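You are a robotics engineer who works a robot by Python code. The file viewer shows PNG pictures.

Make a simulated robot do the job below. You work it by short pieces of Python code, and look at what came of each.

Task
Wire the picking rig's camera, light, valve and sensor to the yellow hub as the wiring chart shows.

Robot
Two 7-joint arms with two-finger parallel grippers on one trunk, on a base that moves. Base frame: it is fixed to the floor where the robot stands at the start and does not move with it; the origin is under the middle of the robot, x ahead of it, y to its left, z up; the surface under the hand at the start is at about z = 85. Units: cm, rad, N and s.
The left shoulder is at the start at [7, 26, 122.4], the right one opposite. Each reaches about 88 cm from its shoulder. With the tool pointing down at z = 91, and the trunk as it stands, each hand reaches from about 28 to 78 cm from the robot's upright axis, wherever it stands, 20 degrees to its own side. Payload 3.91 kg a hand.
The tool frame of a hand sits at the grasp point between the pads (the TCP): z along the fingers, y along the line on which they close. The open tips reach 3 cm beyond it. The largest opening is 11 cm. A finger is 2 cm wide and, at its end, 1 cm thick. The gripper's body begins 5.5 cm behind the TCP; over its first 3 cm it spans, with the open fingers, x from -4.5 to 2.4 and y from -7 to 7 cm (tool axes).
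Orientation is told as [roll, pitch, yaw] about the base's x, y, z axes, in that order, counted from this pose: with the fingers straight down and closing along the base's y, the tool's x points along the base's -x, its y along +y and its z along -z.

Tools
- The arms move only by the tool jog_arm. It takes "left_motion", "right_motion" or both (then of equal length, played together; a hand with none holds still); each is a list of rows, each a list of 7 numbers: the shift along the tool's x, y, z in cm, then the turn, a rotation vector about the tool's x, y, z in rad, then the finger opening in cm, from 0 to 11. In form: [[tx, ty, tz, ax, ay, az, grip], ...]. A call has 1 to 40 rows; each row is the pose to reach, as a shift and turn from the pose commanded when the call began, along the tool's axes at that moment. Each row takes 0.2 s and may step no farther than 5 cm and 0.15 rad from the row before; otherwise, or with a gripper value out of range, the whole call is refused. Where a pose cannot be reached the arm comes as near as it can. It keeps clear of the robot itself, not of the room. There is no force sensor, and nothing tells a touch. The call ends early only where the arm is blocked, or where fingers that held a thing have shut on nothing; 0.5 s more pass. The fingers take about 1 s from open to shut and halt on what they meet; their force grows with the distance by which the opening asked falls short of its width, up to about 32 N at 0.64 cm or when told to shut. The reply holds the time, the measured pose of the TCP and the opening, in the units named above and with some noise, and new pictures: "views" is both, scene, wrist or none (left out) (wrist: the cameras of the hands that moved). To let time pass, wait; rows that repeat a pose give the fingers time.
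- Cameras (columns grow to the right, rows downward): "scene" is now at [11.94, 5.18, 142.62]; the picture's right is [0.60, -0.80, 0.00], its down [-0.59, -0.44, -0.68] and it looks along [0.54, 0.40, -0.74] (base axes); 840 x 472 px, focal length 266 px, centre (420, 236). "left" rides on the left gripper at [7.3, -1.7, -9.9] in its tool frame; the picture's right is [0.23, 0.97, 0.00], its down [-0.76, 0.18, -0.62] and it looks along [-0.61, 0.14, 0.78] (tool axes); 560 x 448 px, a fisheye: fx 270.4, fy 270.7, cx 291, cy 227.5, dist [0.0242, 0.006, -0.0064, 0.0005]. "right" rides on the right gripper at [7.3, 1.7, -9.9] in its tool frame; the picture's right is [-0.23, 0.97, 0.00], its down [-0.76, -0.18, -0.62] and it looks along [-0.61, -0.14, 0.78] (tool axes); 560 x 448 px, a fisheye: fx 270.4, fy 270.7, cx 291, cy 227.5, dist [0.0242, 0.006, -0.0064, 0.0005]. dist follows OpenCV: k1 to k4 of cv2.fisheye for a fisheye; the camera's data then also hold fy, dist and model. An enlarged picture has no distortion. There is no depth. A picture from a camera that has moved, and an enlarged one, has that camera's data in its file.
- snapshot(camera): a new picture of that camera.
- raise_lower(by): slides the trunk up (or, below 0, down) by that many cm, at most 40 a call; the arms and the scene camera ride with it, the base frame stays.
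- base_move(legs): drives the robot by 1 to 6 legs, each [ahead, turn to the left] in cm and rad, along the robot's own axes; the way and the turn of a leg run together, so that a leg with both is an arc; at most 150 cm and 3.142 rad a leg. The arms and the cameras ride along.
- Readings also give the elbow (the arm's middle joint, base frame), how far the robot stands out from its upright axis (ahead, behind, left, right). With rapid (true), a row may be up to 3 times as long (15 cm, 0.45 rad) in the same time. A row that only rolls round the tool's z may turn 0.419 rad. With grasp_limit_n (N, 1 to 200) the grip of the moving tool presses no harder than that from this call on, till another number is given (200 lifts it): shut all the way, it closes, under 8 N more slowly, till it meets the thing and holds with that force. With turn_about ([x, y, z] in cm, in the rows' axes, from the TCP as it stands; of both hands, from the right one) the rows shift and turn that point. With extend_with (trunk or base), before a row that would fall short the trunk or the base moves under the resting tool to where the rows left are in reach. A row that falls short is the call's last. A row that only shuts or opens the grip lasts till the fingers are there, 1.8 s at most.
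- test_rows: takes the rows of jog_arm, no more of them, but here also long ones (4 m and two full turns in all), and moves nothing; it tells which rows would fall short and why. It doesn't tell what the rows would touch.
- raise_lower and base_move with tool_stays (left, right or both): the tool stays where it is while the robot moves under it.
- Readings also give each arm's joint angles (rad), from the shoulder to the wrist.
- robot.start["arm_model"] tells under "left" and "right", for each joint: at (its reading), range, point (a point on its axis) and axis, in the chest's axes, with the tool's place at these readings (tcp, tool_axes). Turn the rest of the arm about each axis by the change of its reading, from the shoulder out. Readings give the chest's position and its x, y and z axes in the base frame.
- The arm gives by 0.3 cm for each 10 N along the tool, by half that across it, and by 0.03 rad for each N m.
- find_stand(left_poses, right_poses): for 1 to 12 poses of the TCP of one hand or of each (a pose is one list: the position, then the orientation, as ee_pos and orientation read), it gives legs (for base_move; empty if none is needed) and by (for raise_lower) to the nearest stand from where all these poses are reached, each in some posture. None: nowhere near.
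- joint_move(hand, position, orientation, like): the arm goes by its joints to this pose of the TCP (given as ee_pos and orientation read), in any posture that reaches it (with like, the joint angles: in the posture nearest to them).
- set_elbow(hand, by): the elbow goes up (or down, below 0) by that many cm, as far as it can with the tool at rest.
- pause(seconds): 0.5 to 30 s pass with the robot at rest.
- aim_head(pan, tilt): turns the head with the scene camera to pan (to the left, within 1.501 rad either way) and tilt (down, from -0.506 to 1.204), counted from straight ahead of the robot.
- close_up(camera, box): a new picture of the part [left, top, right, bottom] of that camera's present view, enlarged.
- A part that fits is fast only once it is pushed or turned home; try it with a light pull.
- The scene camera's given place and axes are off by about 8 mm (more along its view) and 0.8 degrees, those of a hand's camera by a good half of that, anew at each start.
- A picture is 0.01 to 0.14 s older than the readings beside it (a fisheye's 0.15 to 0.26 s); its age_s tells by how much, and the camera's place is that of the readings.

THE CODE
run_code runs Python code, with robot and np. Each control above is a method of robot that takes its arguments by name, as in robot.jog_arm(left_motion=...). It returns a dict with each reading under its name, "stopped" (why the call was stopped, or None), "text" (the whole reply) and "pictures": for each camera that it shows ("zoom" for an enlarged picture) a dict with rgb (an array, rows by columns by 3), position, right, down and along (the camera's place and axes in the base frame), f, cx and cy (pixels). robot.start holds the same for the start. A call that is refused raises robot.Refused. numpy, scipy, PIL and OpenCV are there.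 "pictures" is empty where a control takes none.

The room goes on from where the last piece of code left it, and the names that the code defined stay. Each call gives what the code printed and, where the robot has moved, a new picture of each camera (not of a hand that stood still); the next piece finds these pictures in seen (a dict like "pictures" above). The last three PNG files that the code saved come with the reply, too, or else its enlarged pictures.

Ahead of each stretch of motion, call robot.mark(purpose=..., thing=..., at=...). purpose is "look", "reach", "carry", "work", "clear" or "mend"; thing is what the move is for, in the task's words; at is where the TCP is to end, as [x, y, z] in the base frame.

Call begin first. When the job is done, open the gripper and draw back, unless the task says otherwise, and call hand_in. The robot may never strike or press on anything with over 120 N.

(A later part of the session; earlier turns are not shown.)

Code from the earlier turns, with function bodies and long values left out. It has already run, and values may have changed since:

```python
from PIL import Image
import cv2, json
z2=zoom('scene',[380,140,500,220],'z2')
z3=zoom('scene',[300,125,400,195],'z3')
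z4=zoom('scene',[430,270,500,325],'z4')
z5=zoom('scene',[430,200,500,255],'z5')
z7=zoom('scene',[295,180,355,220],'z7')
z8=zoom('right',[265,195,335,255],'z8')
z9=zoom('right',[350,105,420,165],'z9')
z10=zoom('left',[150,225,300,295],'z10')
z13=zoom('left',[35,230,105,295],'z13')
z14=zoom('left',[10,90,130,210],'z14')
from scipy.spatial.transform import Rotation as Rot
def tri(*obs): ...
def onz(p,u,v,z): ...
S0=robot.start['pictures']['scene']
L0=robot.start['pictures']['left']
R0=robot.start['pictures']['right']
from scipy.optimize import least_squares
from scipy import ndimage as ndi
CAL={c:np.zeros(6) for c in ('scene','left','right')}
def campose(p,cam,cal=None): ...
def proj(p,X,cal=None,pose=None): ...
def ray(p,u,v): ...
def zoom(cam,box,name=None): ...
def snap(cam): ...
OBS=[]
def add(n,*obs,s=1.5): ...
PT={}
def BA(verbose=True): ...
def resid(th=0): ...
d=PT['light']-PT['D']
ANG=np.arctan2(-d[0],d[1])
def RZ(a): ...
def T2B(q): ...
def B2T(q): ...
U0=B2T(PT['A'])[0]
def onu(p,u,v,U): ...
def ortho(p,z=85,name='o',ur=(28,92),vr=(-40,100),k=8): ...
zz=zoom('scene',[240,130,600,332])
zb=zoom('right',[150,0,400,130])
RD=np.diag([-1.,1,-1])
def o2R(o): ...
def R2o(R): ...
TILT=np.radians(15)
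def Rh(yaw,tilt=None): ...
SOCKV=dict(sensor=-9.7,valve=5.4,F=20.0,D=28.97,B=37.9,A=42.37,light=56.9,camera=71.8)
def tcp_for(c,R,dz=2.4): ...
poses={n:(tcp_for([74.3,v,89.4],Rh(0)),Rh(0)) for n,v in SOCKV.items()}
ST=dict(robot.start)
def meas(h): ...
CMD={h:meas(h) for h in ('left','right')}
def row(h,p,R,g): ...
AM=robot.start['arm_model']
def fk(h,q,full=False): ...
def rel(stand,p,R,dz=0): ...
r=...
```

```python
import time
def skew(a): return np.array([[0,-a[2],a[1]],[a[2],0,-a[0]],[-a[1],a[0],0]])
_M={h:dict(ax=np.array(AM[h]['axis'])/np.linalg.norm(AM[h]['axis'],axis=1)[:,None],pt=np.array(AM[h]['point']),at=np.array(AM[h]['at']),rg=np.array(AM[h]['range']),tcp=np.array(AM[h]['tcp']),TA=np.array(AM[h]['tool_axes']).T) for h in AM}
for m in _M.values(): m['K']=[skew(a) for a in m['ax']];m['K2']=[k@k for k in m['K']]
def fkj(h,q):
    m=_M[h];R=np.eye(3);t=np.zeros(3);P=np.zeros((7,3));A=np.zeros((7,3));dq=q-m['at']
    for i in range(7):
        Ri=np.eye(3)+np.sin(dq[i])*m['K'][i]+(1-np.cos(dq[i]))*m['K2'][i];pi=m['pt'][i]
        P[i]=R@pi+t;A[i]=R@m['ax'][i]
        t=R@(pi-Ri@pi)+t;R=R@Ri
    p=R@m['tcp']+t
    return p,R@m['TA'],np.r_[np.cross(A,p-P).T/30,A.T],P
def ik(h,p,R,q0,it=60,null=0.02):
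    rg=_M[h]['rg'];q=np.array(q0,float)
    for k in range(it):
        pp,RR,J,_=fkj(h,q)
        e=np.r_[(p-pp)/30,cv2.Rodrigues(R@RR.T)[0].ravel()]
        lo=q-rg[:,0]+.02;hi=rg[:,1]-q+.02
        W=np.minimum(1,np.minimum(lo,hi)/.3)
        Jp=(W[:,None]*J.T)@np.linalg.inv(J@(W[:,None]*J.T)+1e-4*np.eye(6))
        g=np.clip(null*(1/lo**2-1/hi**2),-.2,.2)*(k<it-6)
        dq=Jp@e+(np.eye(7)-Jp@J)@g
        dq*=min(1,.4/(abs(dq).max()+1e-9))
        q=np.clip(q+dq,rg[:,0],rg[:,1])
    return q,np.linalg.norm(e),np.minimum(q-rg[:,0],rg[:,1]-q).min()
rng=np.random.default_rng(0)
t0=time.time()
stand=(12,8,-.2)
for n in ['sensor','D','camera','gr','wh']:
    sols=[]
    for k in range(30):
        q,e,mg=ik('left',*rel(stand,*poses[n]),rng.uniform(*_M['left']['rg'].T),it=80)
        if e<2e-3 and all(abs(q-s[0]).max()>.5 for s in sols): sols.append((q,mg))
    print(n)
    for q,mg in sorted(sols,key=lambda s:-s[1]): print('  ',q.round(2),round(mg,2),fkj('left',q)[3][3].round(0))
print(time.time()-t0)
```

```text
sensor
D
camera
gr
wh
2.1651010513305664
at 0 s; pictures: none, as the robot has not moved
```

```python
for n in ['sensor','D','camera','gr','wh']:
    sols=[]
    for k in range(40):
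        q,e,mg=ik('left',*rel(stand,*poses[n],122.38),rng.uniform(*_M['left']['rg'].T),it=80)
        if e<2e-3 and all(abs(q-s[0]).max()>.5 for s in sols): sols.append((q,mg))
    print(n)
    for q,mg in sorted(sols,key=lambda s:-s[1]): print('  ',q.round(2),round(mg,2),fkj('left',q)[3][3].round(0))
```

```text
sensor
   [ 1.84 -0.02 -2.33  1.41 -0.92  0.13 -2.87] 0.13 [44. 23.  8.]
   [ 0.7  -0.09 -0.48  1.5   0.11 -1.99  0.75] 0.01 [ 33.  21. -27.]
D
   [ 1.76  1.13 -2.03  2.03 -1.2  -0.3   2.83] 0.18 [26. 59.  2.]
   [-1.    2.22  0.44  2.05 -0.78 -0.23  2.9 ] 0.1 [29. 55. 11.]
   [ 1.72 -0.21  1.97  2.03  1.13 -0.29 -2.96] 0.04 [44. 21.  4.]
camera
   [ 0.06  1.69 -0.62  1.06 -0.84  0.38  1.6 ] 0.62 [ 9. 64.  3.]
   [ 0.78  1.61 -1.11  0.98 -1.05  0.25  1.43] 0.42 [ 9. 64.  0.]
   [2.28 1.1  2.27 1.14 0.46 0.5  2.56] 0.29 [20. 61.  8.]
   [-0.53  1.5   0.45  0.9  -1.22  0.08  1.27] 0.25 [ 9. 64. -2.]
   [ 0.46  0.75  1.16  1.17  0.13 -1.85 -1.01] 0.15 [ 20.  54. -23.]
gr
   [ 1.59  0.1  -1.93  1.8  -0.98 -0.17  1.97] 0.49 [45. 27. -0.]
wh
at 0 s; pictures: none, as the robot has not moved
```

```python
seedsL=[[2.44,0,-1.6,2.0,-1.05,.74,2.5],[1.8,.8,-1.6,1.5,-1,.3,2.],[0.06,1.9,-.3,1.5,-.9,.4,2.]]
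def best(h,p,R,seeds):
    b=(None,-1)
    for s in seeds:
        s=np.array(s,float)
        if h=='right': s[6]*=-1
        q,e,mg=ik(h,p,R,s,it=40)
        if e<3e-3 and mg>b[1]: b=(q,mg)
    return b
print(fk('left',seedsL[0]))
print('     ',list(poses))
t0=time.time()
for zc in (122.4,112,104,98):
  for su,sv,hr in [(24,28,-.2),(24,28,-.5),(28,22,-.2),(28,22,-.5),(18,20,-.3),(14,10,-.3)]:
    hd=ANG+hr;c=T2B([su,sv,0])-RZ(hd)@[7,26,0];stand=(c[0],c[1],hd)
    print(zc,su,sv,hr,[round(float(best('left',*rel(stand,*poses[n],zc),seedsL)[1]),2) for n in poses])
print(time.time()-t0)
```

```text
(array([31.666, -3.449, -1.41 ]), array([[-0.288,  0.958, -0.004],
       [ 0.957,  0.287, -0.035],
       [-0.032, -0.014, -0.999]]))
      ['sensor', 'valve', 'F', 'D', 'B', 'A', 'light', 'camera', 'pur', 'red', 'gr', 'wh']
122.4 24 28 -0.2 [0.12, 0.03, 0.13, 0.31, 0.35, 0.35, 0.36, 0.41, 0.48, 0.69, 0.34, 0.15]
122.4 24 28 -0.5 [0.12, 0.03, 0.13, 0.28, 0.32, 0.43, 0.59, 0.56, 0.45, 0.67, 0.5, 0.15]
122.4 28 22 -0.2 [-1.0, -1.0, 0.11, 0.33, 0.33, 0.33, 0.38, 0.37, 0.46, 0.77, 0.45, -1.0]
122.4 28 22 -0.5 [-1.0, -1.0, 0.12, 0.28, 0.26, 0.55, 0.75, 0.73, 0.42, 0.6, 0.49, -1.0]
122.4 18 20 -0.3 [0.2, 0.25, 0.35, 0.36, 0.37, 0.37, 0.42, -1.0, 0.45, 0.59, 0.51, 0.22]
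122.4 14 10 -0.3 [0.3, 0.35, 0.38, 0.38, 0.4, 0.45, -1.0, -1.0, 0.42, 0.12, 0.5, 0.33]
112 24 28 -0.2 [0.06, -1.0, 0.06, 0.23, 0.29, 0.35, 0.47, 0.36, 0.44, 0.63, 0.35, 0.02]
112 24 28 -0.5 [0.06, -1.0, 0.06, 0.18, 0.4, 0.51, 0.6, 0.65, 0.36, 0.5, 0.49, 0.02]
112 28 22 -0.2 [-1.0, -1.0, 0.04, 0.23, 0.42, 0.47, 0.55, 0.39, 0.39, 0.62, 0.46, -1.0]
112 28 22 -0.5 [-1.0, -1.0, 0.05, 0.24, 0.5, 0.56, 0.6, 0.71, 0.39, 0.42, 0.49, -1.0]
112 18 20 -0.3 [0.18, 0.18, 0.27, 0.26, 0.35, 0.37, 0.3, -1.0, 0.37, 0.64, 0.5, 0.1]
112 14 10 -0.3 [0.24, 0.29, 0.27, 0.26, 0.24, 0.26, -1.0, -1.0, 0.31, 0.21, 0.47, 0.21]
104 24 28 -0.2 [0.06, -1.0, 0.06, 0.22, 0.26, 0.31, 0.39, 0.38, 0.41, 0.5, 0.36, 0.01]
104 24 28 -0.5 [0.06, -1.0, 0.08, 0.2, 0.41, 0.43, 0.46, 0.54, 0.3, 0.38, 0.49, 0.0]
104 28 22 -0.2 [-1.0, -1.0, 0.05, 0.25, 0.36, 0.39, 0.44, 0.43, 0.36, 0.47, 0.48, -1.0]
104 28 22 -0.5 [-1.0, -1.0, 0.06, 0.25, 0.43, 0.44, 0.45, 0.58, 0.38, 0.32, 0.48, -1.0]
104 18 20 -0.3 [0.17, 0.19, 0.21, 0.23, 0.31, 0.34, 0.34, -1.0, 0.31, 0.51, 0.5, 0.08]
104 14 10 -0.3 [0.22, 0.23, 0.19, 0.24, 0.26, 0.26, -1.0, -1.0, 0.24, 0.46, 0.46, 0.19]
98 24 28 -0.2 [0.1, 0.0, 0.1, 0.19, 0.21, 0.25, 0.32, 0.3, 0.39, 0.41, 0.37, 0.04]
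98 24 28 -0.5 [0.1, 0.0, 0.12, 0.24, 0.32, 0.34, 0.37, 0.44, 0.28, 0.31, 0.48, 0.04]
98 28 22 -0.2 [-1.0, -1.0, 0.09, 0.22, 0.3, 0.32, 0.35, 0.36, 0.33, 0.38, 0.51, -1.0]
98 28 22 -0.5 [-1.0, -1.0, 0.08, 0.28, 0.34, 0.35, 0.36, 0.49, 0.38, 0.25, 0.49, -1.0]
98 18 20 -0.3 [0.17, 0.2, 0.17, 0.17, 0.24, 0.26, 0.26, -1.0, 0.26, 0.41, 0.49, 0.12]
98 14 10 -0.3 [0.19, 0.19, 0.14, 0.17, 0.18, 0.19, -1.0, -1.0, 0.19, 0.5, 0.44, 0.23]
6.592631101608276
at 0 s; pictures: none, as the robot has not moved
```

```python
def mkposes(tilt):
    P={n:(tcp_for([74.3,v,89.4],Rh(0,tilt)),Rh(0,tilt)) for n,v in SOCKV.items() if n in('sensor','valve','F','D','camera')}
    for n in ('sensor','valve','F'): P[n+'0']=(tcp_for([69,SOCKV[n],90.4],Rh(0,tilt)),Rh(0,tilt))
    for n,(u,v,y) in dict(pur=(66.7,17,-90),gr=(55,-14,-95),wh=(43,9,-145)).items():
        R=Rh(np.radians(y),tilt);P[n]=(tcp_for([u,v,85.7],R),R)
    return P
def bestb(h,p,R,seeds):
    b=(None,-1)
    for s in seeds:
        q,e,mg=ik(h,p,R,s,it=50)
        if e<3e-3 and mg>b[1] and q[6]>-1.5 and q[2]<0: b=(q,mg)
    return b
sd=[[2.3,0.2,-1.8,1.6,-1.05,.4,2.5],[1.5,1.2,-1.6,1.2,-1,.3,1.8]]
res=[]
for tl in (5,15,25):
  P=mkposes(np.radians(tl))
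  for zc in (122.4,132):
    for su,sv in [(18,28),(21,28),(24,28),(18,33),(21,33),(24,33),(21,38),(24,38),(28,40)]:
      for hr in (-.2,-.6):
        hd=ANG+hr;c=T2B([su,sv,0])-RZ(hd)@[7,26,0];stand=(c[0],c[1],hd)
        m=[round(float(bestb('left',*rel(stand,*P[n],zc),sd)[1]),2) for n in P]
        res.append((min(m),tl,zc,su,sv,hr,m))
print(list(P))
for r in sorted(res,key=lambda r:-r[0]-.01*sum(r[-1]))[:25]: print(r)
```

```text
['sensor', 'valve', 'F', 'D', 'camera', 'sensor0', 'valve0', 'F0', 'pur', 'gr', 'wh']
(0.15, 25, 132, 18, 33, -0.6, [0.41, 0.28, 0.36, 0.47, 0.76, 0.5, 0.15, 0.2, 0.69, 0.65, 0.57])
(0.15, 25, 132, 18, 28, -0.6, [0.59, 0.3, 0.41, 0.54, 0.37, 0.31, 0.15, 0.29, 0.7, 0.65, 0.56])
(0.15, 25, 132, 18, 28, -0.2, [0.25, 0.29, 0.4, 0.48, 0.3, 0.26, 0.15, 0.29, 0.64, 0.47, 0.53])
(0.08, 25, 132, 18, 33, -0.2, [0.08, 0.27, 0.35, 0.43, 0.65, 0.16, 0.15, 0.2, 0.64, 0.32, 0.54])
(0.08, 15, 132, 21, 28, -0.6, [0.32, 0.25, 0.35, 0.42, 0.34, 0.14, 0.08, 0.19, 0.57, 0.53, 0.44])
(0.08, 15, 132, 21, 28, -0.2, [0.19, 0.25, 0.35, 0.41, 0.17, 0.13, 0.08, 0.19, 0.54, 0.34, 0.44])
(0.07, 5, 132, 24, 28, -0.6, [0.27, 0.25, 0.33, 0.36, 0.24, 0.15, 0.07, 0.16, 0.46, 0.43, 0.32])
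(0.04, 25, 132, 21, 33, -0.6, [0.48, 0.2, 0.31, 0.44, 0.96, 0.47, 0.04, 0.09, 0.7, 0.64, 0.57])
(0.04, 25, 132, 21, 38, -0.6, [0.15, 0.22, 0.25, 0.36, 0.97, 0.37, 0.08, 0.04, 0.69, 0.55, 0.58])
(0.04, 25, 132, 21, 33, -0.2, [0.14, 0.2, 0.31, 0.41, 0.77, 0.17, 0.04, 0.09, 0.64, 0.34, 0.54])
(0.03, 25, 132, 21, 28, -0.6, [0.46, 0.22, 0.37, 0.53, 0.69, 0.08, 0.03, 0.16, 0.72, 0.65, 0.52])
(0.04, 15, 122.4, 18, 28, -0.6, [0.29, 0.23, 0.3, 0.31, 0.14, 0.13, 0.04, 0.15, 0.45, 0.49, 0.32])
(0.03, 25, 132, 21, 28, -0.2, [0.27, 0.22, 0.36, 0.47, 0.55, 0.08, 0.03, 0.17, 0.64, 0.48, 0.52])
(0.01, 15, 132, 24, 38, -0.6, [0.24, 0.18, 0.19, 0.28, 0.83, 0.32, 0.03, 0.01, 0.56, 0.41, 0.51])
(0.0, 15, 132, 24, 33, -0.6, [0.16, 0.19, 0.22, 0.36, 0.88, 0.11, 0.0, 0.04, 0.56, 0.51, 0.46])
(0.0, 15, 132, 24, 28, -0.6, [0.2, 0.18, 0.3, 0.41, 0.61, 0.1, 0.0, 0.1, 0.57, 0.52, 0.36])
(0.0, 15, 132, 24, 28, -0.2, [0.18, 0.19, 0.3, 0.4, 0.47, 0.09, 0.0, 0.1, 0.54, 0.34, 0.37])
(0.0, 15, 132, 24, 33, -0.2, [0.09, 0.19, 0.22, 0.36, 0.58, 0.1, 0.0, 0.04, 0.54, 0.2, 0.46])
(0.0, 5, 122.4, 21, 28, -0.6, [0.13, 0.22, 0.26, 0.25, 0.0, 0.14, 0.04, 0.14, 0.37, 0.42, 0.18])
(-1.0, 25, 132, 24, 28, -0.6, [0.42, 0.15, 0.3, 0.49, 0.88, 0.03, -1.0, 0.06, 0.74, 0.64, 0.44])
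(-1.0, 15, 132, 18, 33, -0.6, [-1.0, 0.29, 0.35, 0.4, 0.4, 0.41, 0.19, 0.23, 0.56, 0.52, 0.5])
(-1.0, 15, 132, 21, 33, -0.6, [-1.0, 0.24, 0.32, 0.38, 0.66, 0.26, 0.1, 0.13, 0.56, 0.52, 0.5])
(-1.0, 25, 122.4, 18, 33, -0.6, [0.47, 0.17, 0.21, 0.32, 0.71, 0.1, -1.0, 0.01, 0.56, 0.58, 0.48])
(-1.0, 25, 132, 24, 28, -0.2, [0.27, 0.15, 0.3, 0.45, 0.77, 0.03, -1.0, 0.06, 0.65, 0.48, 0.44])
(-1.0, 25, 132, 24, 33, -0.6, [0.49, 0.15, 0.21, 0.38, 0.93, 0.42, -1.0, -1.0, 0.72, 0.63, 0.52])
at 0 s; pictures: none, as the robot has not moved
```

```python
res=[]
for tl in (20,25):
  P=mkposes(np.radians(tl))
  for zc in (130,135,140):
    for su,sv in [(16,28),(18,28),(20,28),(16,31),(18,31),(20,31),(18,25),(20,25),(22,25)]:
      for hr in (-.4,-.6,-.8):
        hd=ANG+hr;c=T2B([su,sv,0])-RZ(hd)@[7,26,0];stand=(c[0],c[1],hd)
        m=[round(float(bestb('left',*rel(stand,*P[n],zc),sd)[1]),2) for n in P]
        res.append((min(m),tl,zc,su,sv,hr,np.round(stand,2),m))
print(list(P))
for r in sorted(res,key=lambda r:-r[0]-.01*sum(r[-1]))[:25]: print(r)
```

```text
['sensor', 'valve', 'F', 'D', 'camera', 'sensor0', 'valve0', 'F0', 'pur', 'gr', 'wh']
(0.3, 25, 140, 20, 31, -0.6, array([-3.06, 13.15, -0.41]), [0.4, 0.52, 0.54, 0.68, 0.39, 0.53, 0.3, 0.42, 0.82, 0.68, 0.63])
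(0.29, 25, 140, 20, 31, -0.8, array([-6.92, 16.89, -0.61]), [0.42, 0.5, 0.57, 0.66, 0.41, 0.69, 0.29, 0.45, 0.91, 0.77, 0.68])
(0.24, 25, 140, 20, 31, -0.4, array([ 1.47, 10.26, -0.21]), [0.24, 0.54, 0.52, 0.64, 0.37, 0.37, 0.33, 0.4, 0.76, 0.51, 0.59])
(0.21, 20, 135, 18, 31, -0.8, array([-8.89, 16.5 , -0.61]), [0.38, 0.34, 0.43, 0.55, 0.35, 0.49, 0.21, 0.32, 0.72, 0.63, 0.58])
(0.21, 20, 135, 18, 31, -0.6, array([-5.02, 12.76, -0.41]), [0.38, 0.33, 0.41, 0.5, 0.33, 0.51, 0.21, 0.32, 0.67, 0.61, 0.55])
(0.19, 25, 135, 18, 31, -0.8, array([-8.89, 16.5 , -0.61]), [0.53, 0.36, 0.46, 0.6, 0.55, 0.58, 0.19, 0.33, 0.81, 0.71, 0.62])
(0.19, 25, 135, 18, 31, -0.6, array([-5.02, 12.76, -0.41]), [0.45, 0.35, 0.44, 0.56, 0.51, 0.54, 0.19, 0.33, 0.74, 0.68, 0.59])
(0.2, 20, 135, 18, 31, -0.4, array([-0.49,  9.87, -0.21]), [0.22, 0.32, 0.4, 0.47, 0.29, 0.34, 0.2, 0.32, 0.63, 0.48, 0.53])
(0.19, 20, 130, 16, 31, -0.6, array([-6.98, 12.38, -0.41]), [0.41, 0.3, 0.37, 0.43, 0.32, 0.38, 0.19, 0.26, 0.59, 0.57, 0.52])
(0.18, 20, 135, 20, 31, -0.8, array([-6.92, 16.89, -0.61]), [0.57, 0.3, 0.4, 0.53, 0.61, 0.41, 0.18, 0.24, 0.73, 0.63, 0.58])
(0.19, 20, 130, 16, 31, -0.4, array([-2.45,  9.48, -0.21]), [0.24, 0.3, 0.36, 0.42, 0.27, 0.33, 0.19, 0.26, 0.58, 0.5, 0.51])
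(0.18, 25, 135, 18, 31, -0.4, array([-0.49,  9.87, -0.21]), [0.28, 0.35, 0.42, 0.53, 0.44, 0.37, 0.18, 0.33, 0.69, 0.55, 0.56])
(0.17, 25, 135, 20, 28, -0.8, array([-6.34, 13.94, -0.61]), [0.59, 0.31, 0.49, 0.58, 0.46, 0.51, 0.17, 0.31, 0.85, 0.71, 0.62])
(0.17, 25, 135, 16, 31, -0.8, array([-10.85,  16.11,  -0.61]), [0.17, 0.41, 0.49, 0.63, 0.17, 0.64, 0.24, 0.39, 0.8, 0.71, 0.61])
(0.17, 25, 130, 16, 31, -0.8, array([-10.85,  16.11,  -0.61]), [0.56, 0.3, 0.39, 0.51, 0.59, 0.41, 0.17, 0.25, 0.7, 0.65, 0.56])
(0.17, 25, 135, 16, 31, -0.6, array([-6.98, 12.38, -0.41]), [0.17, 0.41, 0.47, 0.57, 0.17, 0.53, 0.24, 0.37, 0.73, 0.68, 0.58])
(0.17, 20, 135, 20, 31, -0.6, array([-3.06, 13.15, -0.41]), [0.44, 0.3, 0.38, 0.49, 0.54, 0.45, 0.17, 0.25, 0.67, 0.6, 0.56])
(0.17, 25, 130, 16, 31, -0.6, array([-6.98, 12.38, -0.41]), [0.46, 0.3, 0.38, 0.47, 0.49, 0.46, 0.17, 0.25, 0.66, 0.63, 0.55])
(0.17, 25, 135, 16, 31, -0.4, array([-2.45,  9.48, -0.21]), [0.18, 0.41, 0.45, 0.54, 0.17, 0.36, 0.24, 0.36, 0.69, 0.53, 0.56])
(0.16, 25, 135, 20, 28, -0.6, array([-2.48, 10.21, -0.41]), [0.6, 0.31, 0.45, 0.61, 0.43, 0.56, 0.16, 0.32, 0.76, 0.68, 0.59])
(0.17, 25, 130, 16, 31, -0.4, array([-2.45,  9.48, -0.21]), [0.3, 0.29, 0.37, 0.45, 0.44, 0.36, 0.17, 0.25, 0.63, 0.57, 0.54])
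(0.17, 20, 135, 20, 31, -0.4, array([ 1.47, 10.26, -0.21]), [0.28, 0.29, 0.38, 0.46, 0.47, 0.35, 0.17, 0.25, 0.64, 0.49, 0.53])
(0.16, 25, 135, 20, 28, -0.4, array([ 2.05,  7.31, -0.21]), [0.43, 0.3, 0.43, 0.55, 0.39, 0.43, 0.16, 0.33, 0.7, 0.64, 0.56])
(0.15, 25, 135, 20, 31, -0.8, array([-6.92, 16.89, -0.61]), [0.62, 0.31, 0.43, 0.56, 0.53, 0.58, 0.15, 0.25, 0.83, 0.7, 0.63])
(0.16, 20, 135, 20, 28, -0.6, array([-2.48, 10.21, -0.41]), [0.56, 0.31, 0.42, 0.53, 0.16, 0.24, 0.17, 0.3, 0.68, 0.61, 0.56])
at 0 s; pictures: none, as the robot has not moved
```

```python
from scipy.optimize import minimize
stand=(4.5,9,-.2);ZC=137
for tl in (15,20):
    P=mkposes(np.radians(tl))
    for n in P:
        q,m=bestb('left',*rel(stand,*P[n],ZC),sd);print(tl,n,q,round(m,2))
def toW(p): return RZ(stand[2])@p+[stand[0],stand[1],ZC]
MR=np.array([[-0.2266,0.974,0],[-0.761,-0.177,-0.624],[-0.608,-0.141,0.781]]).T
qr0=np.array(ST['right_joint angles'])
def parkinfo(q):
    p,R,J,PP=fkj('right',q);p=toW(p);R=RZ(stand[2])@R
    c=p+R@[7.3,1.7,-9.9]
    uv=proj(R0,T2B([[75,v,89.4] for v in (-9.7,5.4,29,71.8)]),pose=(c,R@MR))
    pts=B2T(np.array([p+R@x for x in ([0,6,3],[0,-6,3],[9,2,-10],[0,7,-8],[0,-7,-8],[0,0,-19])]+[toW(PP[3])]))
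    return p,R,B2T(c),uv,pts
def cost(q):
    p,R,c,uv,pts=parkinfo(q);h=lambda x:np.sum(np.maximum(0,x)**2)
    return np.sum((q-qr0)**2*[1,1,1,1,.5,.5,.3])+h(pts[:,1]+30)+h(99-pts[:,2])+h(pts[:,0]-70)+.3*h(52-c[0])+.3*h(c[2]-108)+.1*h(-45-c[1])+.01*(h(uv[:,1]-140)+h(20-uv[:,1])+h(abs(uv[:,0]-285)-190))
out=[]
rg=_M['right']['rg']
for k in range(40):
    r=minimize(cost,np.clip(qr0+rng.normal(size=7)*.9,rg[:,0]+.2,rg[:,1]-.2),bounds=[(a+.2,b-.2) for a,b in rg],method='SLSQP',options=dict(maxiter=200))
    if all(abs(r.x-o[1]).max()>.3 for o in out): out.append((r.fun,r.x))
out.sort(key=lambda o:o[0])
for f,q in out[:4]:
    p,R,c,uv,pts=parkinfo(q);print(round(f,2),q,'tcp',B2T(p),'z',B2T(R[:,2]),'x',B2T(R[:,0]),'cam',c,uv.round(0).tolist(),'elbow',pts[-1])
```

```text
15 sensor [ 0.903 -0.088 -0.505  0.659 -0.565 -1.289  1.378] 0.31
15 valve [ 1.201  0.375 -1.54   1.103 -1.178 -0.485  2.605] 0.29
15 F [ 1.186  0.739 -1.598  1.406 -1.087 -0.451  2.547] 0.38
15 D [ 1.143  0.935 -1.579  1.466 -1.009 -0.409  2.402] 0.46
15 camera [ 0.994  1.122 -2.112  0.378 -0.365  0.726  1.912] 0.34
15 sensor0 [ 1.015 -0.025 -0.894  0.743 -1.23  -1.05   2.265] 0.24
15 valve0 [ 1.192  0.421 -1.546  1.371 -1.287 -0.562  2.845] 0.16
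15 F0 [ 1.198  0.792 -1.64   1.654 -1.148 -0.53   2.749] 0.25
15 pur [ 1.153  0.794 -1.722  1.458 -0.863 -0.096  0.985] 0.6
15 gr [ 1.183  0.065 -1.762  1.168 -0.954 -0.218  1.334] 0.47
15 wh [ 1.162  0.549 -1.926  1.956 -0.957 -0.34   0.708] 0.51
20 sensor [ 0.962 -0.036 -0.765  0.668 -0.793 -1.146  1.76 ] 0.37
20 valve [ 1.116  0.401 -1.4    1.18  -1.187 -0.681  2.571] 0.28
20 F [ 1.101  0.766 -1.488  1.475 -1.075 -0.602  2.523] 0.39
20 D [ 1.053  0.966 -1.479  1.539 -0.966 -0.538  2.375] 0.5
20 camera [ 0.905  1.216 -1.762  0.525 -0.475  0.529  1.705] 0.49
20 sensor0 [ 0.81  -0.029 -0.623  0.978 -0.965 -1.396  1.893] 0.37
20 valve0 [ 1.132  0.43  -1.473  1.426 -1.313 -0.716  2.857] 0.14
20 F0 [ 1.123  0.809 -1.558  1.71  -1.153 -0.672  2.746] 0.26
20 pur [ 1.101  0.839 -1.667  1.462 -0.799 -0.052  0.924] 0.67
20 gr [ 1.135  0.136 -1.696  1.232 -0.893 -0.258  1.268] 0.54
20 wh [ 1.125  0.602 -1.875  1.923 -0.923 -0.253  0.61 ] 0.54
3.19 [ 1.521  0.53  -1.957  1.06  -1.095  0.911 -0.867] tcp [ 49.258 -35.929 104.604] z [-0.063  0.684 -0.727] x [ 0.874 -0.314 -0.371] cam [ 55.443 -46.111 108.106] [[111.0, 18.0], [110.0, 65.0], [111.0, 106.0], [115.0, 142.0]] elbow [ 27.57  -47.223 134.123]
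3.63 [ 1.139  0.645 -1.652  0.941 -0.791  1.394 -2.07 ] tcp [ 47.185 -33.956 103.39 ] z [ 0.154  0.984 -0.089] x [ 0.698 -0.044  0.715] cam [ 51.941 -44.316 108.315] [[449.0, 20.0], [398.0, 26.0], [353.0, 35.0], [315.0, 44.0]] elbow [ 21.629 -48.653 123.35 ]
3.77 [ 1.187  0.625 -1.517  0.954 -0.761  1.089 -1.339] tcp [ 54.206 -34.626 105.323] z [ 0.308  0.912 -0.271] x [ 0.936 -0.24   0.257] cam [ 58.278 -45.971 108.306] [[343.0, 20.0], [309.0, 47.0], [281.0, 71.0], [257.0, 93.0]] elbow [ 22.918 -48.504 124.98 ]
4.03 [ 1.057  0.603 -1.565  0.865 -0.462  1.169 -2.512] tcp [ 53.482 -35.008  99.525] z [ 0.381  0.904 -0.196] x [0.083 0.178 0.981] cam [ 51.884 -43.317 108.613] [[358.0, 101.0], [312.0, 80.0], [270.0, 63.0], [232.0, 50.0]] elbow [ 21.821 -47.249 120.846]
at 0 s; pictures: none, as the robot has not moved
```

```python
def upd(r,reset=()):
    for k,v in r.items():
        if k not in('pictures',): ST[k]=v
    for h in reset: CMD[h]=meas(h)
    if r.get('stopped'): print('STOPPED',r['stopped'])
    return r
def mark(purpose,thing,at): robot.mark(purpose=purpose,thing=thing,at=[float(x) for x in at])
mark('reach','purple lead',poses['pur'][0])
r=upd(robot.raise_lower(by=14.6));print(r['text'])
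r=upd(robot.base_move(legs=[[0,1.11],[10.06,0],[0,-1.31]]),('left','right'));print(r['text'])
```

```text
time_s: 2.4
left_ee_pos: [34.28, 53.27, 130.32]
left_orientation: [-0.001, 0.002, 0.0]
left_gripper_width: 11.03
left_joint angles: [0.01, 2.304, -0.077, 2.049, -1.131, 0.611, 2.155]
left_elbow: [9.92, 54.24, 162.4]
right_ee_pos: [31.55, 2.99, 134.68]
right_orientation: [0.0, 0.001, 0.002]
right_gripper_width: 11.0
right_joint angles: [2.442, -0.012, -1.614, 2.018, -1.054, 0.738, -2.499]
right_elbow: [31.41, -22.37, 165.93]
trunk travel left (down, up): [-88.0, 6.0]
robot x, y, heading: [-0.21, 0.28, -0.003]
stands out: [39.7, 28.4, 62.3, 32.3]
chest position: [0.11, 0.17, 136.92]
chest axes: [[1.0, 0.0, -0.0005], [0.0, 1.0, -0.0006], [0.0005, 0.0006, 1.0]]
head pan, tilt: [0.639, 0.829]
time_s: 9.7
left_ee_pos: [48.62, 54.5, 130.58]
left_orientation: [0.0, -0.001, -0.2]
left_gripper_width: 11.03
left_joint angles: [0.012, 2.306, -0.075, 2.049, -1.133, 0.614, 2.155]
left_elbow: [24.88, 60.18, 162.19]
right_ee_pos: [35.97, 5.7, 134.81]
right_orientation: [0.0, -0.001, -0.198]
right_gripper_width: 11.0
right_joint angles: [2.442, -0.014, -1.613, 2.016, -1.056, 0.74, -2.499]
right_elbow: [30.93, -19.0, 165.7]
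trunk travel left (down, up): [-88.0, 6.0]
robot x, y, heading: [4.58, 9.22, -0.203]
stands out: [39.6, 28.4, 62.3, 32.3]
chest position: [4.58, 8.99, 137.03]
chest axes: [[0.9803, -0.1975, 0.0002], [0.1975, 0.9803, -0.0005], [-0.0001, 0.0005, 1.0]]
head pan, tilt: [0.639, 0.829]
at 10 s; pictures: scene, right, left
```

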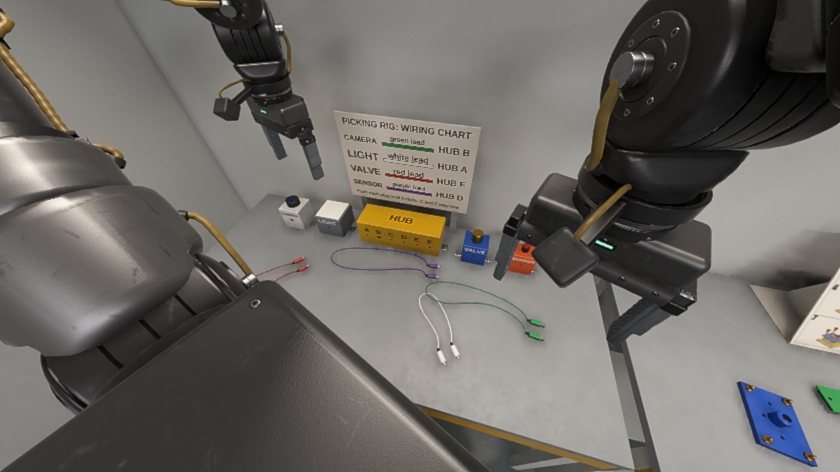

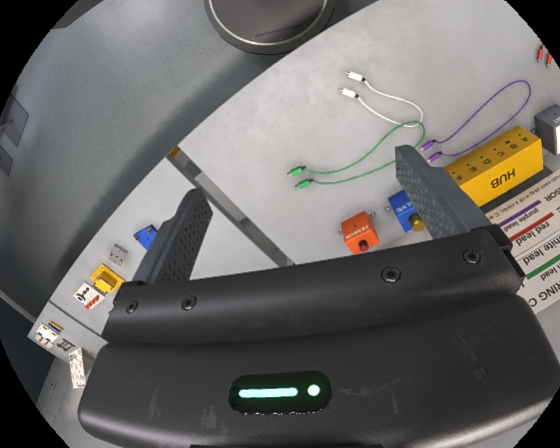

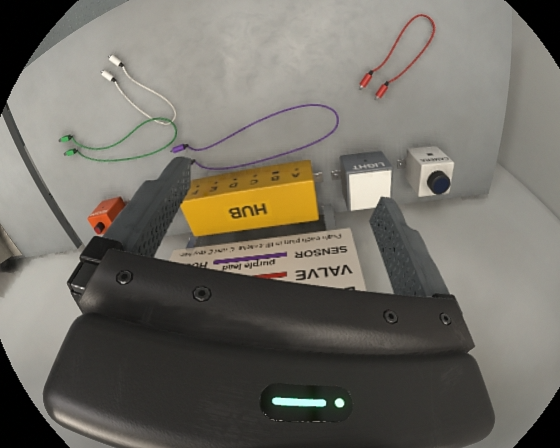

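```python
SOCK=['sensor','valve','F','E','D','C','B','A','light','camera']
for n,v in dict(E=24.49,F=20.03,valve=5.41,sensor=-9.6,camera=71.85).items(): PT[n]=T2B([U0,v,89.37])
def look(cam,X,half=None,name=None,base=None):
    p=snap(cam) if base is None else base
    u,v=proj(p,X);H,W=p['rgb'].shape[:2]
    if not(0<u<W and 0<v<H): return None
    hx,hy=((half or 50),(half or 50)*H/W) if cam=='scene' else ((half or 35),)*2
    return zoom(cam,[max(0,u-hx),max(0,v-hy),min(W,u+hx),min(H,v+hy)],name)
def facewarp(p,X,half=2.,k=40):
    c=B2T(X);n=int(2*half*k);g=(np.arange(n)+.5)/k-half
    vv,zz=np.meshgrid(c[1]-g,c[2]-g)
    W=T2B(np.c_[np.full(vv.size,c[0]),vv.ravel(),zz.ravel()])
    uv=(proj(p,W)-.5).astype(np.float32).reshape(n,n,2)
    return cv2.remap(p['rgb'],uv[...,0],uv[...,1],cv2.INTER_CUBIC,borderValue=(255,255,255)),W.reshape(n,n,3)
def hole(p,n,maxd=1.2):
    im,W=facewarp(p,PT[n]);g=cv2.GaussianBlur(im.max(2).astype(np.float32),(0,0),1.2)
    N=len(g);yy,xx=np.mgrid[:N,:N];sq=n in('B','camera')
    ty,tx=np.mgrid[-32:33,-32:33]/40
    T=((abs(tx)<.62)&(abs(ty)<.47)) if sq else (np.hypot(tx,ty)<.3)[10:-10,10:-10]
    sc=cv2.matchTemplate(g,-T.astype(np.float32),cv2.TM_CCOEFF_NORMED);o=len(T)//2
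    sc[np.hypot(xx-N/2,yy-N/2)[o:-o,o:-o]>maxd*40]=-1
    y,x=np.array(np.unravel_index(sc.argmax(),sc.shape))+o
    rr=np.hypot(xx-x,yy-y)/40
    lo=np.median(g[rr<.15]);hi=np.median(g[(rr>(.85 if sq else .45))&(rr<(1. if sq else .65))])
    lab,_=ndi.label(g<lo+.4*(hi-lo));m=lab==lab[y,x]
    area=m.sum()/1600;ok=sc.max()>.7 and lab[y,x]>0 and ((.8<area<1.6) if sq else (.18<area<.5))
    X=W[m].mean(0)
    im=im.copy();cv2.drawContours(im,cv2.findContours(m.astype(np.uint8),0,1)[0],-1,(0,255,0) if ok else (255,0,0),1);cv2.putText(im,n+' '+p['cam'][0],(2,12),0,.45,(255,255,255))
    return ok,X,im,area
def survey(cam,names=SOCK,store=True,maxd=1.2):
    b=snap(cam);ims=[]
    for n in names:
        o,R=campose(b,cam);d=PT[n]-o
        if d@R[:,2]/np.linalg.norm(d)<.45: continue
        p=look(cam,PT[n],base=b,half=None if cam=='scene' else max(25,700/np.linalg.norm(d)))
        if p is None: continue
        ok,X,im,a=hole(p,n,maxd);ims.append(im)
        if ok:
            print(cam,n,B2T(X-PT[n])[1:],round(a,2))
            if store:
                q={k:v for k,v in p.items() if k!='rgb'};add(n,(q,*proj(p,X)),s=p['f']*(.00025+.008/np.linalg.norm(d)))
    return ims
def sheet(ims,name,w=10):
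    if not ims: return
    ims=ims+[np.zeros_like(ims[0])]*(-len(ims)%w if len(ims)>w else 0)
    Image.fromarray(np.vstack([np.hstack(ims[i:i+w]) for i in range(0,len(ims),w)])).save(name+'.png')
n0=len(OBS)
sheet(survey('scene')+survey('left')+survey('right'),'a',8)
```

```text
scene sensor [0.115 0.024] 0.31
scene valve [-0.01   0.073] 0.29
scene F [-0.005  0.115] 0.32
scene E [-0.003  0.125] 0.32
scene D [-0.028  0.204] 0.31
scene C [-0.038  0.201] 0.31
scene B [-0.045  0.195] 1.14
scene A [-0.052  0.194] 0.31
scene light [-0.024  0.222] 0.24
scene camera [-0.12   0.276] 1.16
left sensor [ 0.167 -0.217] 0.31
left F [ 0.303 -0.019] 0.34
left E [0.32  0.001] 0.34
left D [0.345 0.12 ] 0.33
left C [0.364 0.145] 0.33
left B [0.356 0.137] 1.18
left A [0.332 0.138] 0.33
left light [0.38  0.221] 0.26
left camera [0.261 0.303] 1.23
right sensor [ 0.202 -0.363] 0.32
right valve [ 0.19  -0.349] 0.3
right F [ 0.304 -0.316] 0.34
right E [ 0.34  -0.315] 0.34
right D [ 0.346 -0.281] 0.33
right C [ 0.366 -0.274] 0.33
right B [ 0.399 -0.276] 1.17
right A [ 0.435 -0.304] 0.33
right light [ 0.558 -0.294] 0.27
at 10 s; pictures: a.png
```

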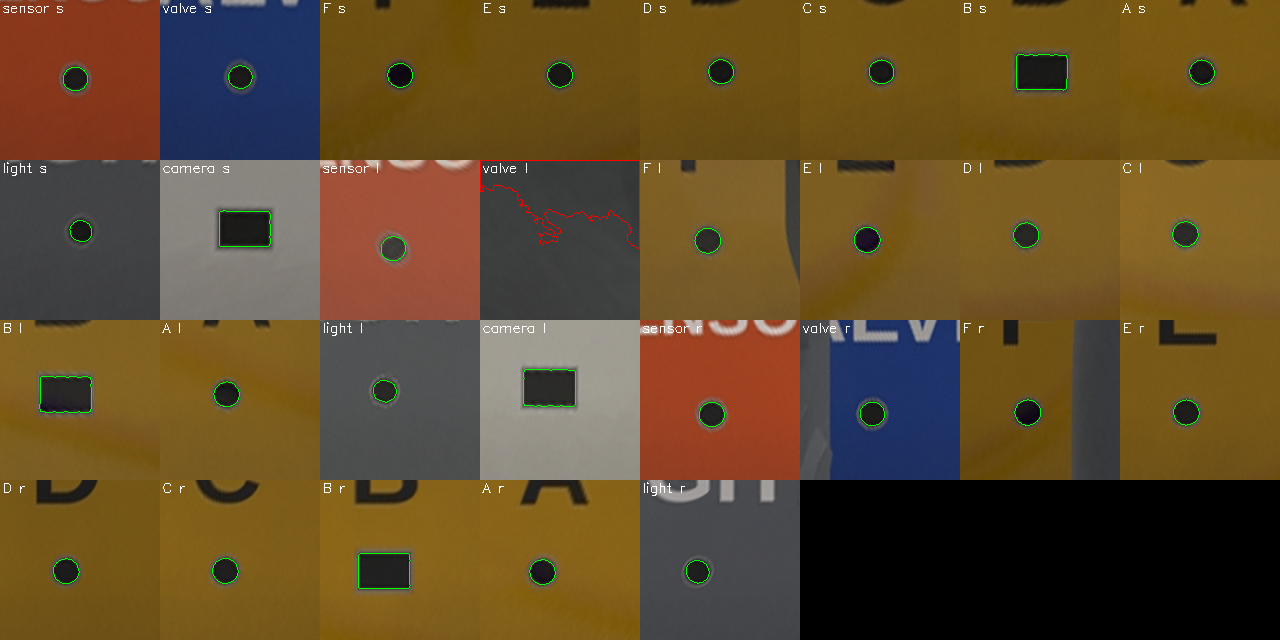

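```python
VIEW={}
def vkey(p): return (p['cam'],)+tuple(np.round(p['position'],2))+tuple(np.round(p['along'],4))
def rawpose(p):
    R=np.array([p['right'],p['down'],p['along']],float).T
    U,_,Vt=np.linalg.svd(R);return np.array(p['position'],float),U@Vt
def campose(p,cam=None,cal=None):
    c=CAL[p['cam']]+VIEW.get(vkey(p),0);o,R=rawpose(p)
    return o+R@c[:3], R@cv2.Rodrigues(c[3:])[0]
EXTRA=[]
def BA(verbose=True):
    global ANG,U0,ZS,COV
    names=sorted({o[0] for o in OBS if sum(q[0]==o[0] for q in OBS)>1})
    obs=[o for o in OBS if o[0] in names]
    for n in names:
        if n not in PT: PT[n]=tri(*[o[1:4] for o in obs if o[0]==n])[0]
    cams=list(CAL);keys=list(dict.fromkeys(vkey(o[1]) for o in obs));nv=len(keys)
    rp={vkey(o[1]):rawpose(o[1]) for o in obs}
    O=np.array([rp[k][0] for k in keys]);RR=np.array([rp[k][1] for k in keys]);ci=[cams.index(k[0]) for k in keys]
    vi=[keys.index(vkey(o[1])) for o in obs];ni=[names.index(o[0]) for o in obs]
    xy=np.array([[(u-p['cx'])/p['f'],(v-p['cy'])/p['f']] for n,p,u,v,s in obs]);sg=np.array([[o[4]/o[1]['f']] for o in obs])
    x0=np.r_[np.concatenate([CAL[c] for c in cams]),np.concatenate([VIEW.get(k,np.zeros(6)) for k in keys]),np.concatenate([PT[n] for n in names]),ANG]
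    pri=np.r_[[.5,.5,.8],[.008]*3,[.3,.3,.45],[.005]*3,[.3,.3,.45],[.005]*3];si=[names.index(n) for n in SOCK]
    def f(x):
        cal=x[:18].reshape(3,6);V=x[18:18+6*nv].reshape(nv,6);P=x[18+6*nv:-1].reshape(-1,3)
        c=cal[ci]+V;o=O+np.einsum('nij,nj->ni',RR,c[:,:3]);R=RR@Rot.from_rotvec(c[:,3:]).as_matrix()
        Y=np.einsum('nji,nj->ni',R[vi],P[ni]-o[vi]);S=P[si]@RZ(x[-1])
        return np.r_[((Y[:,:2]/Y[:,2:]-xy)/sg).ravel(),x[:18]/pri,(V/[.06,.06,.06,.0012,.0012,.0012]).ravel(),(S[:,0]-S[:,0].mean())/.015,(S[:,2]-S[:,2].mean())/.015,(np.diff(S[2:8,1])-4.5)/.03,np.concatenate([[0]]+[e(cal) for e in EXTRA])]
    r=least_squares(f,x0,loss='soft_l1',f_scale=2,x_scale='jac')
    x=r.x;COV=np.linalg.inv(r.jac.T@r.jac)
    for i,c in enumerate(cams): CAL[c]=x[6*i:6*i+6]
    for i,k in enumerate(keys): VIEW[k]=x[18+6*i:24+6*i]
    for i,n in enumerate(names): PT[n]=x[18+6*nv+3*i:21+6*nv+3*i]
    ANG=x[-1];S=B2T([PT[n] for n in SOCK]);U0=S[:,0].mean();ZS=S[:,2].mean()
    print('rms %.2f max %.1f'%(np.sqrt(np.mean(r.fun**2)),abs(r.fun).max()),'ang',np.degrees(ANG).round(2),'U0 %.3f ZS %.3f'%(U0,ZS),S[:,1])
    if verbose:
        for i,c in enumerate(cams): print(c,CAL[c][:3],CAL[c][3:]*1e3,'+-',np.sqrt(np.diag(COV))[6*i:6*i+3])
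        for k in keys[-6:]: print('  ',k[0],VIEW[k][:3],VIEW[k][3:]*1e3)
BA()
print({n:B2T(PT[n]) for n in('r1','r2','w1','w2','hubbl')})
V1={}
for n,c in dict(pur=(68.7,17.3,85.7),gr=(57.3,-14.3,85.6),wh=(44.5,7.8,85.7),red=(61,60.5,85.7)).items():
    V1[n]=[look(cam,T2B(c),half=45 if cam=='scene' else 30) for cam in('scene','left','right')]
def crop(p,X,hw=150,im=None,out=320):
    u,v=proj(p,X);s=out/(2*hw)
    return cv2.warpAffine(p['rgb'] if im is None else im,np.array([[s,0,-s*(u-hw)],[0,s,-s*(v-hw)]]),(out,out),flags=cv2.INTER_CUBIC)
sheet([crop(p,T2B(c),p['f']*5/((T2B(c)-p['position'])@p['along'])) for n,c in dict(pur=(68.7,17.3,85.7),gr=(57.3,-14.3,85.6),wh=(44.5,7.8,85.7),red=(61,60.5,85.7)).items() for p in V1[n]],'a',3)
```

```text
rms 0.32 max 1.4 ang 11.16 U0 76.239 ZS 89.112 [-9.457  5.525 20.257 24.753 29.247 33.742 38.237 42.729 57.456 72.44 ]
scene [-0.433 -0.471  0.201] [ 3.123 -6.891 -6.6  ] +- [0.282 0.331 0.316]
left [ 0.162 -0.063 -0.051] [-3.238  3.703  2.999] +- [0.227 0.25  0.317]
right [-0.035  0.198  0.611] [-4.828 -3.553 -1.055] +- [0.211 0.241 0.335]
   scene [ 0.013 -0.006  0.002] [ 0.094  0.313 -0.137]
   left [ 0.058 -0.013 -0.014] [0.092 1.336 0.19 ]
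   right [-0.002 -0.031 -0.002] [ 0.677 -0.047 -0.836]
   scene [-0.019 -0.001 -0.001] [-0.025 -0.461 -0.   ]
   left [-0.05   0.011  0.013] [-0.272 -1.057 -0.024]
   right [0.    0.04  0.011] [-0.974 -0.146  0.765]
{'r1': array([61.655, 57.911, 85.388]), 'r2': array([64.149, 61.142, 85.348]), 'w1': array([42.259,  8.236, 85.329]), 'w2': array([44.634,  5.091, 85.346]), 'hubbl': array([76.581, 45.883, 84.589])}
at 10 s; pictures: a.png
```

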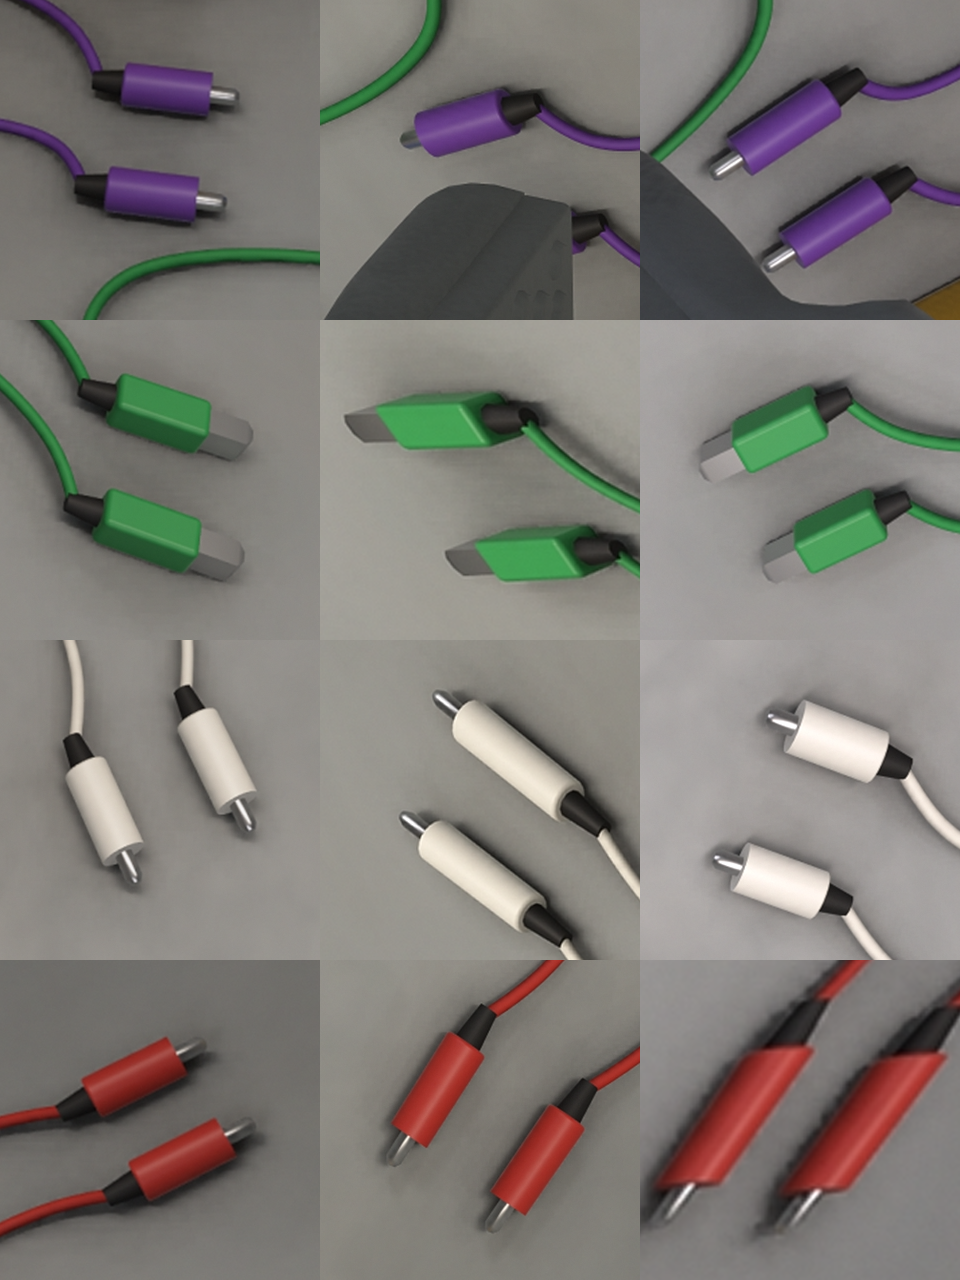

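```python
from scipy.spatial import ConvexHull
DIM={'round':np.array([.8,3.0,.28,1.0,.5,.33,1.2]),'rect':np.array([.8,.68,2.8,.6,.42,1.5,.5,.33,1.2])}
_a=np.linspace(0,2*np.pi,48,endpoint=False)
def rev(pr): return np.vstack([np.c_[np.full(48,x),r*np.cos(_a),r*np.sin(_a)] for x,r in pr])
_s=np.array([[np.cos(a)*np.cos(b),np.sin(a)*np.cos(b),np.sin(b)] for a in np.linspace(0,np.pi/2,4) for b in np.linspace(0,1.5,4)])
_sg=np.array([[a,b,c] for a in(-1,1) for b in(-1,1) for c in(-1,1)])
def rbox(h,r): return np.vstack([g*(np.array(h)-r+r*_s) for g in _sg])
def parts(kind,d):
    if kind=='round':
        r,L,rp,lp,c0,c1,lc=d;b=.15
        return [rev([(-L/2,c0),(-L/2-lc,c1)]),rev([(-L/2,r-b),(-L/2+.3*b,r-.3*b),(-L/2+b,r),(L/2,r)]),rev([(L/2,rp)]+[(L/2+lp-rp+rp*np.sin(t),rp*np.cos(t)) for t in np.linspace(0,1.5,6)])],L/2
    w,h,L,pw,ph,lp,c0,c1,lc=d;ch=.15
    return [rev([(-L/2,c0),(-L/2-lc,c1)]),rbox([L/2,w,h],.16),np.array([[x,a*(pw-k),b*(ph-k)] for x,k in((L/2,0),(L/2+lp-ch*1.6,0),(L/2+lp,ch)) for a in(-1,1) for b in(-1,1)])],L/2
def PR(q): return T2B(q[:3]),RZ(ANG)@Rot.from_euler('ZYX',q[3:6]).as_matrix()
def edges(p,kind,q,d,step=4):
    ps,hl=parts(kind,d);c,R=PR(q);o=(campose(p)[0]-c)@R
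    uvs=[proj(p,P@R.T+c) for P in ps];hs=[ConvexHull(u).vertices for u in uvs];off=np.cumsum([0]+[len(P) for P in ps])
    rank=[0,1,2] if o[0]<-hl else [2,1,0] if o[0]>hl else [1,0,1]
    out=[]
    for k in range(3):
        occ=[uvs[j][hs[j]].astype(np.float32) for j in range(3) if rank[j]<rank[k]]
        h=hs[k];U=uvs[k];seg=np.roll(U[h],-1,0)-U[h];ln=np.linalg.norm(seg,axis=1);cum=np.r_[0,np.cumsum(ln)]
        for s in np.arange(0,cum[-1],step):
            i=np.searchsorted(cum,s,'right')-1;t=(s-cum[i])/ln[i];x=U[h[i]]+t*seg[i]
            if any(cv2.pointPolygonTest(O,(float(x[0]),float(x[1])),True)>-3 for O in occ): continue
            if any(cv2.pointPolygonTest(O,(float(x[0]),float(x[1])),True)>-5 for O in p.get('occ',[])): continue
            if not(5<x[0]<p['rgb'].shape[1]-5 and 5<x[1]<p['rgb'].shape[0]-5): continue
            out.append([off[k]+h[i],off[k]+h[(i+1)%len(h)],t,*x,seg[i,1]/ln[i],-seg[i,0]/ln[i],k])
    return np.array(out).reshape(-1,8)
def search(p,E,rad):
    if 'sm' not in p: p['sm']=cv2.GaussianBlur(p['rgb'].astype(np.float32),(0,0),.8)
    s=np.arange(-rad-1,rad+1.01,.25);xy=(E[:,None,3:5]+s[None,:,None]*E[:,None,5:7]-.5).astype(np.float32)
    I=cv2.remap(p['sm'],xy[...,0],xy[...,1],cv2.INTER_LINEAR,borderMode=cv2.BORDER_REPLICATE)
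    I=I+1.0*(I-I.mean(2,keepdims=True))
    g=ndi.gaussian_filter1d(np.linalg.norm(I[:,8:]-I[:,:-8],axis=2),2,axis=1);s=s[4:-4]
    j=(g*np.exp(-.5*(s/rad)**2)).argmax(1);st=g[np.arange(len(E)),j]
    return E[:,3:5]+s[j,None]*E[:,5:7],np.clip((st-6)/20,0,1)*((j>0)&(j<len(s)-1))
def fitplug(pics,kind,q,prior=None,dims=False,rads=(14,9,6,4,3,3),shift=.02,verbose=True):
    q=np.array(q,float);d=DIM[kind].copy();sh=np.zeros((len(pics),2));nd=len(d) if dims else 0
    poses_=[campose(p) for p in pics]
    for rad in rads:
        C=[]
        for p,s in zip(pics,sh):
            E=edges(p,kind,q,d);E[:,3:5]+=s
            C.append((E,*search(p,E,rad)) if len(E) else (E,np.zeros((0,2)),np.zeros(0)))
        sc=[p['f']/((T2B(q[:3])-o)@R[:,2]) for p,(o,R) in zip(pics,poses_)]
        def f(x):
            c,R=PR(x[:6]);W=np.vstack(parts(kind,x[6:6+nd] if dims else d)[0])@R.T+c;S=x[6+nd:].reshape(-1,2);r=[]
            for p,po,(E,tg,w),s,k in zip(pics,poses_,C,S,sc):
                uv=proj(p,W,pose=po);x_=uv[E[:,0].astype(int)]*(1-E[:,2:3])+uv[E[:,1].astype(int)]*E[:,2:3]+s
                e=((x_-tg)*E[:,5:7]).sum(1);cs=rad/3
                r+=[w*np.sign(e)*cs*np.sqrt(np.log1p((e/cs)**2))/2,s/k/p.get('shift',shift)]
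            if prior: r.append(prior(x[:6]))
            if kind=='round': r.append([x[5]*100])
            if dims: r.append((x[6:6+nd]-DIM[kind])/.2)
            return np.concatenate(r)
        r=least_squares(f,np.r_[q,d[:nd],sh.ravel()],x_scale='jac',max_nfev=15)
        q=r.x[:6];sh=r.x[6+nd:].reshape(-1,2)
        if dims: d=r.x[6:6+nd]
    ims=[]
    for p,s,k in zip(pics,sh,sc):
        u,v=proj(p,T2B(q[:3]));hw=3.2*k;z=200/hw;im=crop(p,T2B(q[:3]),hw,out=400)
        for e in edges(p,kind,q,d): cv2.circle(im,tuple(np.round((e[3:5]+s-.5-[u-hw,v-hw])*z).astype(int).tolist()),1,(255,255,0),-1)
        ims.append(im)
    sd_=np.sqrt(np.diag(np.linalg.pinv(r.jac.T@r.jac)))
    if verbose: print('plug',q[:3],np.degrees(q[3:]).round(1),'sd',sd_[:3],np.degrees(sd_[3:6]).round(1),'shift cm',(sh/np.array(sc)[:,None]).round(2).tolist(),d if dims else '')
    return q,d,ims
def cmask(p,col):
    I=p['rgb'].astype(float);r,g,b=I.transpose(2,0,1);s=I.sum(2)+15
    return {'red':(r-g)/s>.2,'pur':((b-g)/s>.12)&((r-g)/s>.04),'gr':((g-r)/s>.12)&((g-b)/s>.06),'wh':I.mean(2)>np.median(I.mean(2))*1.2}[col]
def blobs(p,col,z):
    k=p['f']/((onz(p,p['rgb'].shape[1]/2,p['rgb'].shape[0]/2,z)-p['position'])@p['along']);n=int(k*.9)|1
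    m=cv2.morphologyEx(cmask(p,col).astype(np.uint8),cv2.MORPH_OPEN,cv2.getStructuringElement(2,(n,n)));lab,N=ndi.label(m);out=[]
    for i in range(1,N+1):
        y,x=np.nonzero(lab==i);j=slice(None,None,max(1,len(x)//300));W=B2T([onz(p,a+.5,b+.5,z) for a,b in zip(x[j],y[j])]);w,V=np.linalg.eigh(np.cov(W[:,:2].T))
        out.append(np.r_[W.mean(0),np.arctan2(V[1,1],V[0,1]),0,0])
    return out
PL={};ims=[];DD={'round':[],'rect':[]}
for col,y0 in dict(pur=-90,red=-40,wh=-145,gr=-95).items():
    kind='rect' if col=='gr' else 'round'
    for i,q in enumerate(sorted(blobs(V1[col][0],col,85.4),key=lambda q:q[0])):
        if np.cos(q[3]-np.radians(y0))<0: q[3]+=np.pi
        q[3]=(q[3]+np.pi)%(2*np.pi)-np.pi
        pics=[p for p in V1[col] if not(col=='pur' and i==1 and p['cam']=='left')]+dict(pur=[z5],red=[z7],wh=[z4,z9],gr=[z8])[col]
        q,d,im=fitplug(pics,kind,q,dims=True,shift=.05,rads=(8,6,4,3,3));PL[col,i]=q;DD[kind].append(d)
        if i==0: ims+=[im[0],im[1],im[-1]]
sheet(ims,'a',3)
```

```text
plug [67.587 17.299 85.249] [-83.8  -0.6  -0. ] sd [0.045 0.026 0.067] [0.5 0.8 0.6] shift cm [[-0.0, 0.01], [0.0, -0.0], [-0.01, -0.0], [-0.0, -0.02]] [0.784 2.773 0.201 0.969 0.555 0.412 0.992]
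plug [71.629 17.726 85.242] [-83.8  -0.8   0. ] sd [0.19  0.058 0.236] [1.1 1.3 0.6] shift cm [[-0.0, 0.0], [-0.01, 0.0], [-0.01, -0.01]] [0.789 2.764 0.196 0.986 0.558 0.417 0.989]
plug [60.041 59.249 85.325] [-38.5  -0.7  -0. ] sd [0.044 0.059 0.08 ] [0.4 0.5 0.6] shift cm [[-0.01, -0.0], [0.0, -0.01], [-0.01, -0.01], [0.03, -0.01]] [0.69  2.802 0.001 1.001 0.437 0.281 1.196]
plug [62.519 62.454 85.331] [-38.4  -0.6   0. ] sd [0.048 0.064 0.082] [0.4 0.5 0.6] shift cm [[-0.02, -0.01], [0.0, -0.01], [-0.0, -0.0], [0.03, -0.0]] [0.693 2.803 0.001 0.939 0.445 0.274 1.205]
plug [43.892  9.445 85.38 ] [-142.6   -0.4   -0. ] sd [0.023 0.022 0.054] [0.2 0.8 0.6] shift cm [[0.01, 0.01], [0.01, -0.01], [-0.02, -0.01], [-0.01, -0.03], [-0.01, 0.01]] [0.695 2.819 0.073 0.869 0.455 0.243 1.155]
plug [46.272  6.309 85.385] [-142.7   -0.6    0. ] sd [0.025 0.023 0.055] [0.3 1.  0.6] shift cm [[0.01, 0.01], [0.01, -0.01], [-0.02, -0.01], [-0.0, -0.03], [0.0, 0.0]] [0.695 2.819 0.073 0.864 0.46  0.234 1.192]
plug [ 55.656 -13.893  85.304] [-98.1  -1.2  -1.2] sd [0.032 0.038 0.063] [0.4 0.8 1.9] shift cm [[0.03, 0.01], [0.0, 0.01], [-0.02, -0.02], [0.05, -0.0]] [0.623 0.814 2.761 0.397 0.693 1.316 0.529 0.321 1.008]
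plug [ 59.662 -14.361  85.321] [-96.6  -1.7   0.9] sd [0.036 0.039 0.064] [0.5 0.7 2.2] shift cm [[0.03, -0.0], [0.0, 0.02], [-0.03, -0.02], [0.05, -0.01]] [0.634 0.795 2.756 0.391 0.606 1.333 0.511 0.397 0.992]
at 10 s; pictures: a.png
```

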